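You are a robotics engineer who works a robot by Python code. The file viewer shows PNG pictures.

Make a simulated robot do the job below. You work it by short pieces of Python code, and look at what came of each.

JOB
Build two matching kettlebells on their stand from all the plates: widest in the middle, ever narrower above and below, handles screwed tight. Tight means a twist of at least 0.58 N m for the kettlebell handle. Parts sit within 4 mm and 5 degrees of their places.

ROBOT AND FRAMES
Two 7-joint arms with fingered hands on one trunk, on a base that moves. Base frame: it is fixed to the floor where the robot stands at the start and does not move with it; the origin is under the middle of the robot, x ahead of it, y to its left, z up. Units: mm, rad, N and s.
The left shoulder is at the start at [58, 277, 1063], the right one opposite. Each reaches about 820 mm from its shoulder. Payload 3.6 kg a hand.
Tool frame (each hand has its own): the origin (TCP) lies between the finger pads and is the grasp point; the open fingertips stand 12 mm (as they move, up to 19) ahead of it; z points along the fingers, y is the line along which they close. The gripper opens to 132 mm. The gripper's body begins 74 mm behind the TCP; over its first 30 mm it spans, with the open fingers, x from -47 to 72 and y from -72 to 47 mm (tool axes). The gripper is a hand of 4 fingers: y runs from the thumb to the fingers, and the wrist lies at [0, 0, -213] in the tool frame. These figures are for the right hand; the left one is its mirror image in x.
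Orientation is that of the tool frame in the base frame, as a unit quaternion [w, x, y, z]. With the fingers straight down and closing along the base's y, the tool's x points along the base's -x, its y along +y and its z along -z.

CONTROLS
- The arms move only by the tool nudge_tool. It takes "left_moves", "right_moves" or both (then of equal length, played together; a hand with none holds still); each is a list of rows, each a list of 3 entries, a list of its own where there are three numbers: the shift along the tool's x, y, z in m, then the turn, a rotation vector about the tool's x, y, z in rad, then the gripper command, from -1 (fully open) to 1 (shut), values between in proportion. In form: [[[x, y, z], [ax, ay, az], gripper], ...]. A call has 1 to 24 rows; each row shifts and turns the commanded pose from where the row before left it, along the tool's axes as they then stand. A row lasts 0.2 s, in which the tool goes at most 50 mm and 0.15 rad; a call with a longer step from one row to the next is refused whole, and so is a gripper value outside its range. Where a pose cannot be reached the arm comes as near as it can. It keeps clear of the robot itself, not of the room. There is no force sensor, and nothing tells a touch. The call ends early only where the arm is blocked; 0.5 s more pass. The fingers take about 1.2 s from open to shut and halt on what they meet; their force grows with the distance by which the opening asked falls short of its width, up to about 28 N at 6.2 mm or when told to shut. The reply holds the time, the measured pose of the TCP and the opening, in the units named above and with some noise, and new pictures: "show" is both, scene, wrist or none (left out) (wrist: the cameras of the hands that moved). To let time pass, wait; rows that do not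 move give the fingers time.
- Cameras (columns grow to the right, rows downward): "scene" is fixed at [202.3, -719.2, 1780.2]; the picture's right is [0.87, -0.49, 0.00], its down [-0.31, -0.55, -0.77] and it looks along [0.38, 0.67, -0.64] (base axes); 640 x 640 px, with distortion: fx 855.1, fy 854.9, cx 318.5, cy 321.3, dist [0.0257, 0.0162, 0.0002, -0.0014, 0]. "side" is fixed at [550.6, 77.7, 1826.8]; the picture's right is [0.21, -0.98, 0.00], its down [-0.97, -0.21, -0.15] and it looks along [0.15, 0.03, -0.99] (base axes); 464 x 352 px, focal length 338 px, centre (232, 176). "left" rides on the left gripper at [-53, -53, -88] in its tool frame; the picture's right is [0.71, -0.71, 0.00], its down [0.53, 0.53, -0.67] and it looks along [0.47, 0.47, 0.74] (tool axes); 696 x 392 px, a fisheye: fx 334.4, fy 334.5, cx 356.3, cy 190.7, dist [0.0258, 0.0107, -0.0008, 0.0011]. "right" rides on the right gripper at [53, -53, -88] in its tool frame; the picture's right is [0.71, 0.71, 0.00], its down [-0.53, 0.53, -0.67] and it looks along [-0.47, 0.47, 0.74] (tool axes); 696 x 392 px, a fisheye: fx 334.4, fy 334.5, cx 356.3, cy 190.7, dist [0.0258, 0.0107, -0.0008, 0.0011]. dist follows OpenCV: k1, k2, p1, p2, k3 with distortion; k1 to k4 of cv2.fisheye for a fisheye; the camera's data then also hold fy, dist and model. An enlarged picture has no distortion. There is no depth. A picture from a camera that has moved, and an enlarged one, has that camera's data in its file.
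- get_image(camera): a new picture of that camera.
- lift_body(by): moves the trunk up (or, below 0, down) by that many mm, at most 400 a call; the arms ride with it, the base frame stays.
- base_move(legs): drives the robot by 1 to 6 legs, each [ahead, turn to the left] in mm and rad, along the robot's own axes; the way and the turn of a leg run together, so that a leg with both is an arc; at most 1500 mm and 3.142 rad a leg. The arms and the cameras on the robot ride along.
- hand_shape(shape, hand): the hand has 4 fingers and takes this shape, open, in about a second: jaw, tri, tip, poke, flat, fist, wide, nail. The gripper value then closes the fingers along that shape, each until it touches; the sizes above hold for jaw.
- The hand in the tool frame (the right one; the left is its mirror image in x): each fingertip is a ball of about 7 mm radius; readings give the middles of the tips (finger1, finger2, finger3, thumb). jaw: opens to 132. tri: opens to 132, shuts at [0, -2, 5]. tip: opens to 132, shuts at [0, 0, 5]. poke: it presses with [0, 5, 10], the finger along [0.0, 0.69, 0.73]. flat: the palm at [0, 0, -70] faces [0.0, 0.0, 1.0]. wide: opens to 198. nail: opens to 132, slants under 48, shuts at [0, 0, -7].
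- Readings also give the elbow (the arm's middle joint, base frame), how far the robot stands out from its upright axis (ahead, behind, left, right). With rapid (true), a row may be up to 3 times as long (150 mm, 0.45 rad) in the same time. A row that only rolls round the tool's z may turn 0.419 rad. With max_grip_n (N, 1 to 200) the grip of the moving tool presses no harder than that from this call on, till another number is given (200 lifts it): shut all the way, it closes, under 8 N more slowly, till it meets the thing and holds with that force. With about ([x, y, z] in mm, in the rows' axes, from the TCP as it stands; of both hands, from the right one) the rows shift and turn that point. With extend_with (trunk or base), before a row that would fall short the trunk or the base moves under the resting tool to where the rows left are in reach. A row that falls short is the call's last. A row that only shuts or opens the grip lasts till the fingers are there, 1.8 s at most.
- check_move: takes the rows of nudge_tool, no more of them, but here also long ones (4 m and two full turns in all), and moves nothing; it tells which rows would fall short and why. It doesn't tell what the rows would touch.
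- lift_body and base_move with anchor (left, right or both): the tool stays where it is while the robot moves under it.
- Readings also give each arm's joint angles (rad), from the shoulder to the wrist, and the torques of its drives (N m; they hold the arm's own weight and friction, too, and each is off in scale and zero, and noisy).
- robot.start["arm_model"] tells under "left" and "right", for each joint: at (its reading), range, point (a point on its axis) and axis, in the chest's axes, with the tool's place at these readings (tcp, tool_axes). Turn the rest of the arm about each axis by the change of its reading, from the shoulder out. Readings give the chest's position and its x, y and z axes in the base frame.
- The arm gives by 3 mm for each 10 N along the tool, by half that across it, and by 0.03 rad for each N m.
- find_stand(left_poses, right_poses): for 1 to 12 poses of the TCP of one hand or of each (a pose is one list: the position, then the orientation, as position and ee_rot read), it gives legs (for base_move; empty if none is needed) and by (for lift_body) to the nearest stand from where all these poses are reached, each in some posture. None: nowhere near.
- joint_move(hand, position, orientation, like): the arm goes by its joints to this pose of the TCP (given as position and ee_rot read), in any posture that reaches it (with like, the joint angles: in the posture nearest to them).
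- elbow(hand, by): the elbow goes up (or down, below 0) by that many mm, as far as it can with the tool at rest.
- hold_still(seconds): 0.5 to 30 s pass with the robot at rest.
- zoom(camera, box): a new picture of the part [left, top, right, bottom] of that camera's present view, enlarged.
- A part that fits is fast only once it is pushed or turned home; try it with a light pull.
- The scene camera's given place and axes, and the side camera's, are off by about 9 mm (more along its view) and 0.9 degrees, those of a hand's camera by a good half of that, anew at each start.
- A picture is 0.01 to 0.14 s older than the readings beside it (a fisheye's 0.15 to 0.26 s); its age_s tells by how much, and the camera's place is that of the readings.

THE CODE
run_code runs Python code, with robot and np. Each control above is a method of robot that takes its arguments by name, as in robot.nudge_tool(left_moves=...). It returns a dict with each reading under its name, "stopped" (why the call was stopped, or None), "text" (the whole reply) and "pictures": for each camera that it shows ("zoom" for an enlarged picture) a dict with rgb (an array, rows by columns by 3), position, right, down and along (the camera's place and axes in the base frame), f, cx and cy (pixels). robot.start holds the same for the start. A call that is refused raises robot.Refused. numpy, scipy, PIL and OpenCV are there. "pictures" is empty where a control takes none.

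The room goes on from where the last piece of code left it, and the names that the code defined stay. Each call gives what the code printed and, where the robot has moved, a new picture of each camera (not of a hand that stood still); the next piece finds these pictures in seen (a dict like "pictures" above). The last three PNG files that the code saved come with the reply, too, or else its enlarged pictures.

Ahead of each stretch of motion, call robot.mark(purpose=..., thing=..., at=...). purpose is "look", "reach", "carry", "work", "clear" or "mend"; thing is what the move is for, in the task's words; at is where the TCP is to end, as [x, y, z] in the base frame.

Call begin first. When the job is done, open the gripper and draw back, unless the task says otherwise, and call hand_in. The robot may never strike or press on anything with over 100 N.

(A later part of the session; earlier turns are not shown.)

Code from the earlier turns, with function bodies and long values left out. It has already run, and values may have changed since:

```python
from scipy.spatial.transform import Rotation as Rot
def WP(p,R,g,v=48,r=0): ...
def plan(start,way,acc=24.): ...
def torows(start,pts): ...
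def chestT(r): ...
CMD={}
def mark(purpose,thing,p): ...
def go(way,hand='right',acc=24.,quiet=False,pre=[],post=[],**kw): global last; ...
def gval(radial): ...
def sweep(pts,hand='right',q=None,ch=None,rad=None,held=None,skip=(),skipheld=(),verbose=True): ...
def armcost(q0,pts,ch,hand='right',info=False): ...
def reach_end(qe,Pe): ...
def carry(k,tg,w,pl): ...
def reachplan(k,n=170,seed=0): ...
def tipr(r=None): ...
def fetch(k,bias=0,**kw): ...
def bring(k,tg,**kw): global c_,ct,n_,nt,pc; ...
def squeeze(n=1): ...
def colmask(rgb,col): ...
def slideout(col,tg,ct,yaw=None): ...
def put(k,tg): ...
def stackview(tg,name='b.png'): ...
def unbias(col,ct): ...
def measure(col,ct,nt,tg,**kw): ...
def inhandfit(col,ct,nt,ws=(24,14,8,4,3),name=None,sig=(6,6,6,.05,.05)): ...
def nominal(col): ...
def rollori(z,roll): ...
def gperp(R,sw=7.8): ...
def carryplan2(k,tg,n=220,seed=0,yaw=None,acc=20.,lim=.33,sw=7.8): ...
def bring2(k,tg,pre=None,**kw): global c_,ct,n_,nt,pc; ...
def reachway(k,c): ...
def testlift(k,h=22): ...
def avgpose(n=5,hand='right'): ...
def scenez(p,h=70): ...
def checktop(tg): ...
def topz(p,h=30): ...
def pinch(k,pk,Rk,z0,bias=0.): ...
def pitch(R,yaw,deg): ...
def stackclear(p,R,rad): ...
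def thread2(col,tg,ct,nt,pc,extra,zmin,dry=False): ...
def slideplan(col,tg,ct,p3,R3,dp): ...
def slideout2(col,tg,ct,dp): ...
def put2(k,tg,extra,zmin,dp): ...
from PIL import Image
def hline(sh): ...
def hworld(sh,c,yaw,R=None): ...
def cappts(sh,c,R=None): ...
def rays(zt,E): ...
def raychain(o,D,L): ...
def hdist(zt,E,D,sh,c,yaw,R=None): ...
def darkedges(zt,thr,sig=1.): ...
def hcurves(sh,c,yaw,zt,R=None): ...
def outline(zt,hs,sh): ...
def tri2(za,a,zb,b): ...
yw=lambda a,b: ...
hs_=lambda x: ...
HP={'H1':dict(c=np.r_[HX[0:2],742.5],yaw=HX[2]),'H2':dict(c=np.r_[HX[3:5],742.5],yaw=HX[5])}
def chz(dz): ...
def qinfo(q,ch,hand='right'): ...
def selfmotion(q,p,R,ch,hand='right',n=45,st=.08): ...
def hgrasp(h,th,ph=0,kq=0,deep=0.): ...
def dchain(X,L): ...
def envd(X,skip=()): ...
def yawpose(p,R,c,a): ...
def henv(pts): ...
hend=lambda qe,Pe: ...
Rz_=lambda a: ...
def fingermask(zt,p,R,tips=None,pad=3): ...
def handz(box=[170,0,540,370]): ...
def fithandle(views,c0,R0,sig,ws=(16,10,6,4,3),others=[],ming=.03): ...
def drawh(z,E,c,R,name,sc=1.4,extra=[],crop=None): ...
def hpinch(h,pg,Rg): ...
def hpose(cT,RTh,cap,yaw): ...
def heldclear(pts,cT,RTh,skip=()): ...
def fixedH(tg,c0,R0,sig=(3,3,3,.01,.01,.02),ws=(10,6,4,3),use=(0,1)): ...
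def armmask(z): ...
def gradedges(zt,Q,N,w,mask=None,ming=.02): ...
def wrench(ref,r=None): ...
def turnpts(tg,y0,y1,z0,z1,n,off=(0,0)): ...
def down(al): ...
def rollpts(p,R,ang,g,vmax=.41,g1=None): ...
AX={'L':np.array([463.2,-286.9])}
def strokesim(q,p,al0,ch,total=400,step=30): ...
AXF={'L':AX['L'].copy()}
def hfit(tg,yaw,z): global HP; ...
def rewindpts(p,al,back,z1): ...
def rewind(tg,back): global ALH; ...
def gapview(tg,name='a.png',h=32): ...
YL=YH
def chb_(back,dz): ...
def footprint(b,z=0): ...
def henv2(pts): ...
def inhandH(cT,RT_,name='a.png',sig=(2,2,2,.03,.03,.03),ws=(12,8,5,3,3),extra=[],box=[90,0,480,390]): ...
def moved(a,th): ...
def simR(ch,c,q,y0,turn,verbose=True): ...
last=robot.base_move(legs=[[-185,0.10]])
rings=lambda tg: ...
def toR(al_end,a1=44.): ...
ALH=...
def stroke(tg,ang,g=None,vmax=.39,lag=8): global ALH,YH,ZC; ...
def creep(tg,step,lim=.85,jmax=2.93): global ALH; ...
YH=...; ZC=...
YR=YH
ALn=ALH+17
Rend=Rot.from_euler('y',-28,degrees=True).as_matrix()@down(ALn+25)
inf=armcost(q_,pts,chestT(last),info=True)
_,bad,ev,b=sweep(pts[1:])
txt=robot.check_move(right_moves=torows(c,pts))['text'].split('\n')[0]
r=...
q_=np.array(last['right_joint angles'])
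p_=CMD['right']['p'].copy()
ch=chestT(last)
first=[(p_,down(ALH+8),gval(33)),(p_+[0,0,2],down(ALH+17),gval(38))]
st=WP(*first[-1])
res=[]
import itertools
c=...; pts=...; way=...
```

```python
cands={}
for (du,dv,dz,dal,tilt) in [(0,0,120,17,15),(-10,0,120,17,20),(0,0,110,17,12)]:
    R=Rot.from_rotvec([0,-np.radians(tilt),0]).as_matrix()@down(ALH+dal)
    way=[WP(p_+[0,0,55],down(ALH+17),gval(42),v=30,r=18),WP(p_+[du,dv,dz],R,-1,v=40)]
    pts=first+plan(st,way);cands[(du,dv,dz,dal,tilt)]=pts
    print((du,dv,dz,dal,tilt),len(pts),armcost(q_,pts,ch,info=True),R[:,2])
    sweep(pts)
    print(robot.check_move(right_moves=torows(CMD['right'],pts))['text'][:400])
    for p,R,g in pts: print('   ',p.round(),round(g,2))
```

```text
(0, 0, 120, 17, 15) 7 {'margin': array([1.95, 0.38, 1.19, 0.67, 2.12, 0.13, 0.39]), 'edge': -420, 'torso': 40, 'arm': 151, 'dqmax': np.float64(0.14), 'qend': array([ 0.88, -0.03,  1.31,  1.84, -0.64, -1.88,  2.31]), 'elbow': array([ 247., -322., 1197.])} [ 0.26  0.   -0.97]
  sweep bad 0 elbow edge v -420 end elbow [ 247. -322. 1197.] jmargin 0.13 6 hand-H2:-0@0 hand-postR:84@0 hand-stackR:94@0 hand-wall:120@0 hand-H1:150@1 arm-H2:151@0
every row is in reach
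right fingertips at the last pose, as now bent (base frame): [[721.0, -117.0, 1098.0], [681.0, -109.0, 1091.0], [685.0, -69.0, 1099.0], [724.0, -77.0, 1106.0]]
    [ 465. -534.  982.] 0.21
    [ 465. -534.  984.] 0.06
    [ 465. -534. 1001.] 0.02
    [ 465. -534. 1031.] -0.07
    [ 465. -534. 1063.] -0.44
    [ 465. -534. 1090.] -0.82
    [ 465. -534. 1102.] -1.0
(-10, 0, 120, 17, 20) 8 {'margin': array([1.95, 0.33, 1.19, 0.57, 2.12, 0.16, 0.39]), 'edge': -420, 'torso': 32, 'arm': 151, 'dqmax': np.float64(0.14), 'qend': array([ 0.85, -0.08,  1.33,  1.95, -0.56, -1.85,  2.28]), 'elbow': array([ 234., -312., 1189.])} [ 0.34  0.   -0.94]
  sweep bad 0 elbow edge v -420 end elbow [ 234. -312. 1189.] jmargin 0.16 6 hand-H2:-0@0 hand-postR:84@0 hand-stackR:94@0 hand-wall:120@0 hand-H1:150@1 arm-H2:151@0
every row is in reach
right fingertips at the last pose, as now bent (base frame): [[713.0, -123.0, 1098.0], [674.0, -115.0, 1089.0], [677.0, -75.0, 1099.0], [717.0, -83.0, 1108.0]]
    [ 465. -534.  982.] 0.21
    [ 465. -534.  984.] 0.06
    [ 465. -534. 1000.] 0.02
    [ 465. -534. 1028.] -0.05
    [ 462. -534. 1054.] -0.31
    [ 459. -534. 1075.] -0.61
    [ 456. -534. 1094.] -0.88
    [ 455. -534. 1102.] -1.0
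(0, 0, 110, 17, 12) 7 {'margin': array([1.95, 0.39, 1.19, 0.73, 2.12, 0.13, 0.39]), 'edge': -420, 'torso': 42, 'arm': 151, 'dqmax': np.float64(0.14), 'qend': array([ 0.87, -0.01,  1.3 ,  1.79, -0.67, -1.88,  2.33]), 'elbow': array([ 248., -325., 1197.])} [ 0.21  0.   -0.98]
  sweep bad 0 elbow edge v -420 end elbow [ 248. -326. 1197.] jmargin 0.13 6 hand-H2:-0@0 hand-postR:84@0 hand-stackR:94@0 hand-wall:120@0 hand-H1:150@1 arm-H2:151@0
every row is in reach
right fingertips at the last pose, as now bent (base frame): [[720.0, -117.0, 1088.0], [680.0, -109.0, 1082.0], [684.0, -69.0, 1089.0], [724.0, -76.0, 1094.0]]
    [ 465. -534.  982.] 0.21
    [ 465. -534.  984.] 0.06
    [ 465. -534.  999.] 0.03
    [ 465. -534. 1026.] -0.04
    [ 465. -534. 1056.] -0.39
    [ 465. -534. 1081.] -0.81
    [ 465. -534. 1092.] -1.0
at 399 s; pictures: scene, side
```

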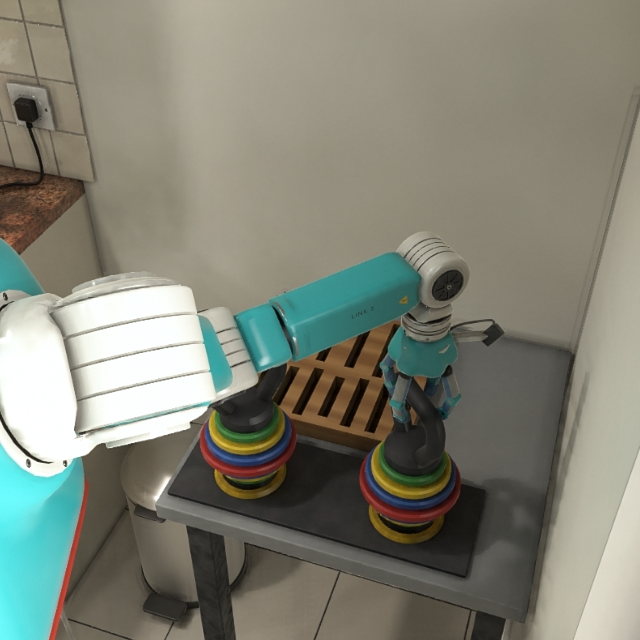

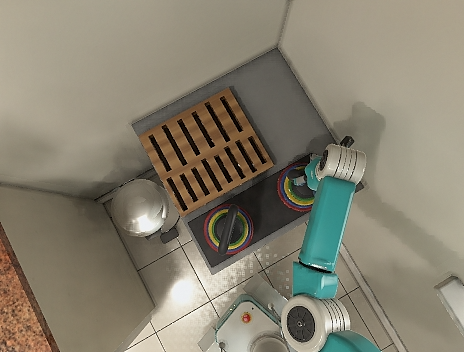

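```python
pts=cands[(0,0,120,17,15)]
mark('clear','kettlebell handle',pts[-1][0])
r=go([],pre=pts,quiet=True)
print(r['text'])
```

```text
Traceback (most recent call last):
  File "code167", line 3, in <module>
    r=go([],pre=pts,quiet=True)
  File "code20", line 56, in go
    r=robot.nudge_tool(**{hand+'_moves':rows[i:i+24]},show='both',**kw);last=r
Refused: row 2 steps farther than a row can; nothing moved
at 399 s; pictures: scene, side
```

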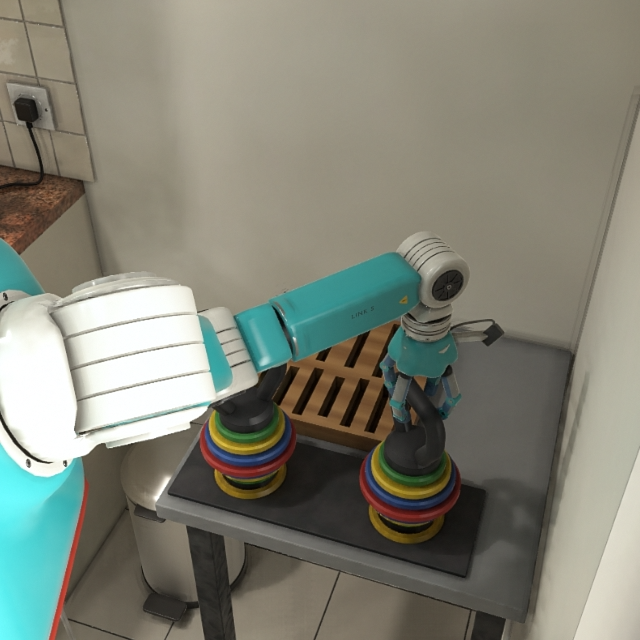

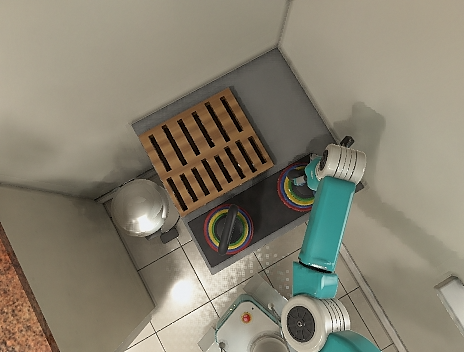

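```python
pts=[(p_,down(ALH+8.5),gval(33)),(p_+[0,0,2],down(ALH+17),gval(38))]+cands[(0,0,120,17,15)][2:]
rows=torows(CMD['right'],pts);print([(round(np.linalg.norm(a)*1000),round(np.linalg.norm(b),3)) for a,b,g in rows])
assert max(np.linalg.norm(b) for a,b,g in rows)<.1499
mark('clear','kettlebell handle',pts[-1][0])
r=go([],pre=pts,quiet=True)
print(r['text'])
```

```text
[(0, np.float64(0.148)), (2, np.float64(0.148)), (17, np.float64(0.0)), (30, np.float64(0.007)), (32, np.float64(0.098)), (27, np.float64(0.108)), (12, np.float64(0.049))]
   rows 7 err [-1.18  3.25  2.04] [ 0.08  0.03 -0.01]
clock: 400.5
left_position: [13.8, 228.6, 1359.6]
left_ee_rot: [-0.001, -0.511, 0.859, -0.001]
left_grip_width: 131.7
left_shape: jaw
left_fingertips: [[-73.1, 0.3, 5.0], [-0.6, 72.7, 3.9], [72.8, -0.1, 4.6], [-0.5, -73.4, 4.7]]
left_joint angles: [1.388, 1.012, -0.693, 2.044, -1.248, 2.007, -0.166]
left_joint torques: [8.32, 2.9, 7.96, -0.93, 0.12, -0.01, 0.23]
left_elbow: [-240.0, 285.1, 1444.0]
right_position: [698.7, -92.5, 1104.1]
right_ee_rot: [-0.121, 0.885, -0.446, 0.048]
right_grip_width: 126.7
right_shape: jaw
right_fingertips: [[72.1, 0.7, 6.9], [-0.7, 70.5, 4.9], [-71.8, 0.1, 5.4], [0.1, -71.8, 6.4]]
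right_joint angles: [0.923, -0.04, 1.356, 1.848, -0.688, -1.855, 2.269]
right_joint torques: [11.41, 4.64, -4.15, 2.43, 0.12, 0.12, -0.03]
right_elbow: [393.7, -67.2, 1208.4]
right joints allow a turn about the tool's z of: [1.222, -5.411]
trunk travel left (down, up): [-669.0, 7.0]
robot x, y, heading: [28.8, -192.6, 1.074]
stands out: [483.0, 260.0, 539.0, 629.0]
chest position: [31.7, -189.7, 1392.8]
chest axes: [[0.4797, 0.8774, -0.0005], [-0.8774, 0.4797, -0.0001], [0.0001, 0.0005, 1.0]]
at 400 s; pictures: scene, right, side
```

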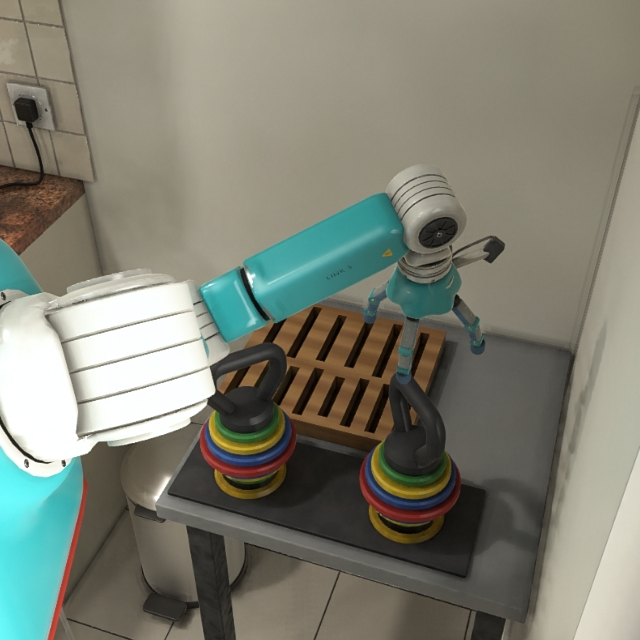

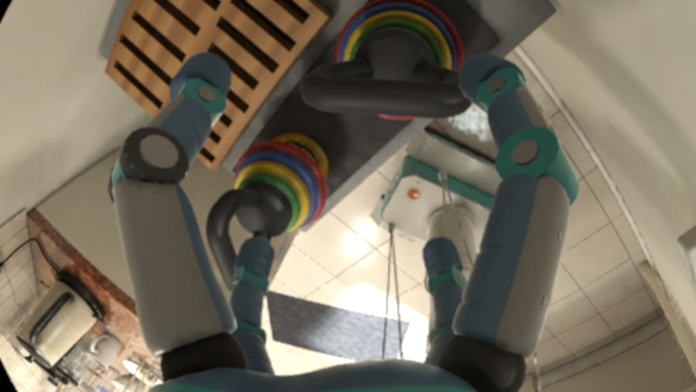

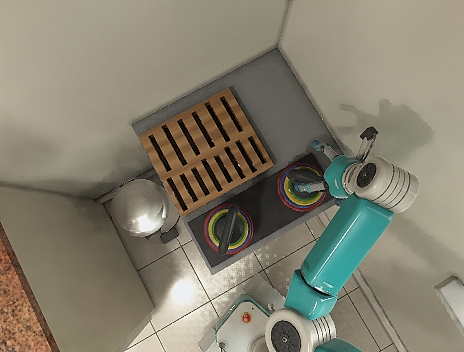

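```python
print(YL,YR,AXF)
from PIL import Image
z1=robot.zoom(camera='scene',box=[170,320,330,520])['pictures']['zoom']['rgb']
z2=robot.zoom(camera='scene',box=[335,360,495,560])['pictures']['zoom']['rgb']
Image.fromarray(np.hstack([z1,z2])).save('final_scene.png')
z3=robot.zoom(camera='side',box=[180,140,350,280])['pictures']['zoom']['rgb']
Image.fromarray(z3).save('final_side.png')
```

```text
-1033.826621999079 -1128.2166204450239 {'L': array([ 463.2, -286.9]), 'R': array([ 465. , -534.4])}
at 400 s; pictures: final_scene.png, final_side.png
```

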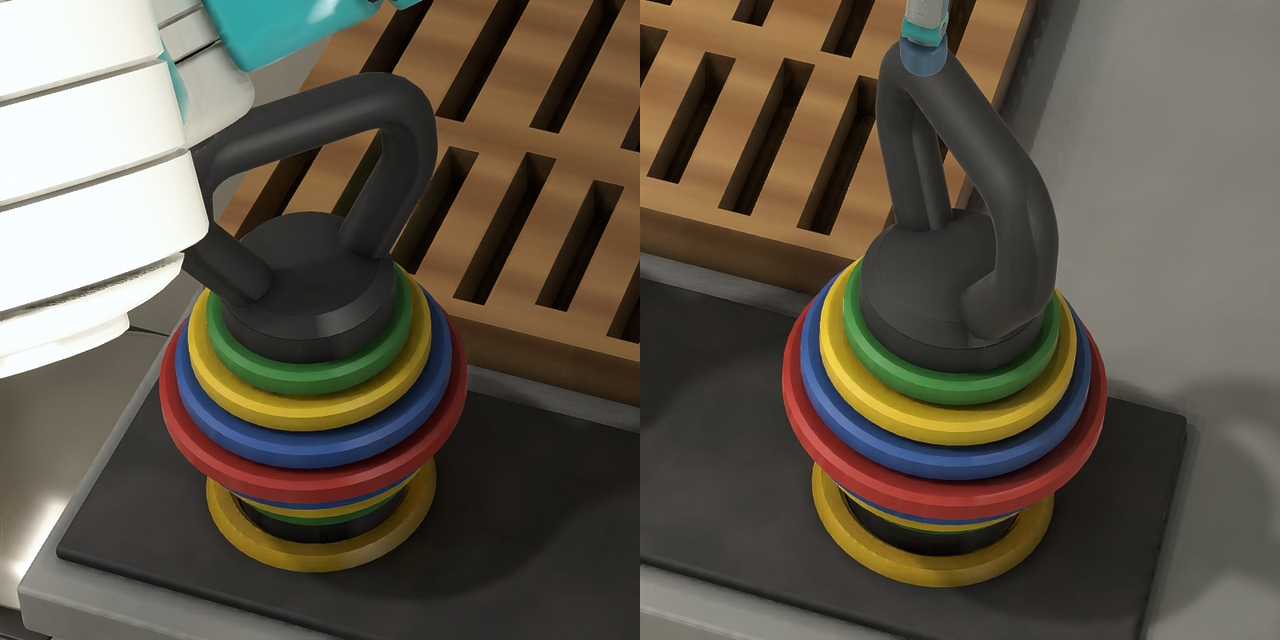

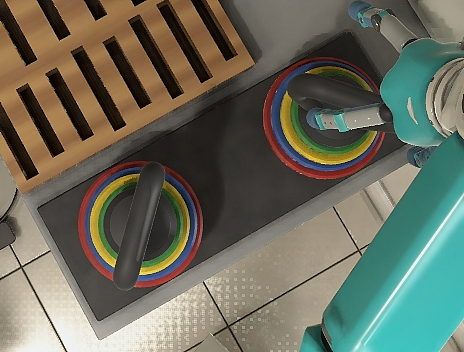

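```python
for tg,y in (('L',YL),('R',YR)):
    print(tg,'before release',round((y+180)%360-180,1))
    c1,R1=fixedH(tg,np.r_[AXF[tg],876.],Rz_(y),sig=(2,2,3,.02,.02,.1))
```

```text
L before release 46.2
  fixed: cap [ 463.61 -286.94  875.79] off [-0.19 -1.04] tilt [ 0.12 -0.05] yaw 45.4 (304, 0.21)
R before release -48.2
  fixed: cap [ 464.58 -534.16  876.7 ] off [0.28 0.14] tilt [-0.03 -0.04] yaw -48.1 (243, 0.22)
at 400 s; pictures: b.png, c.png
```

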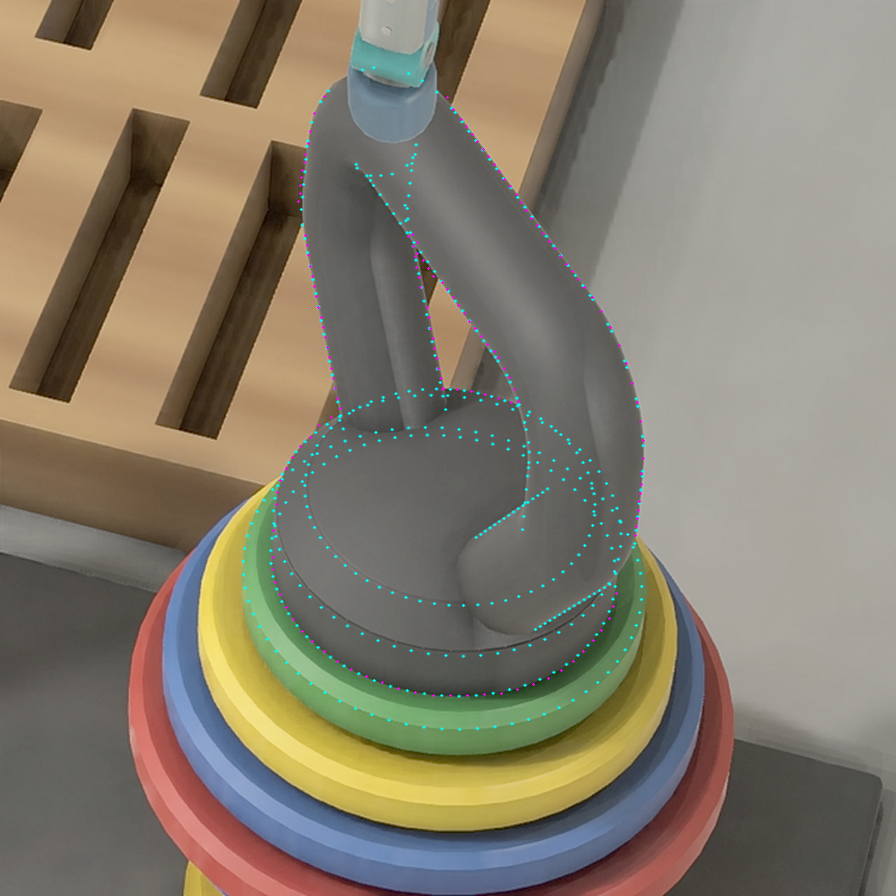

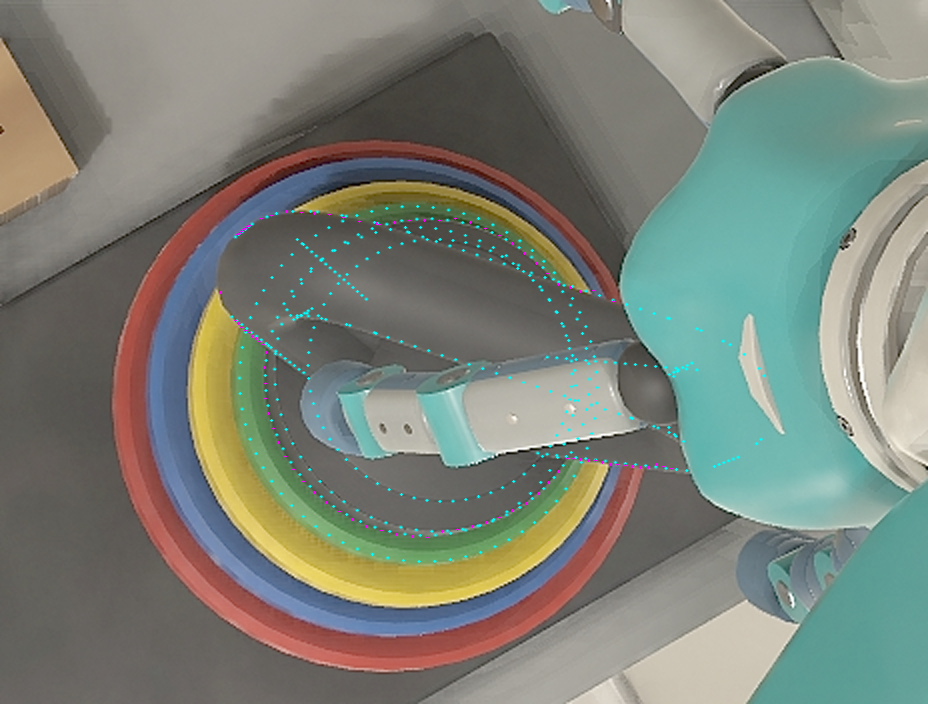

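Request:
hand_in()

```text
Handed in.
```

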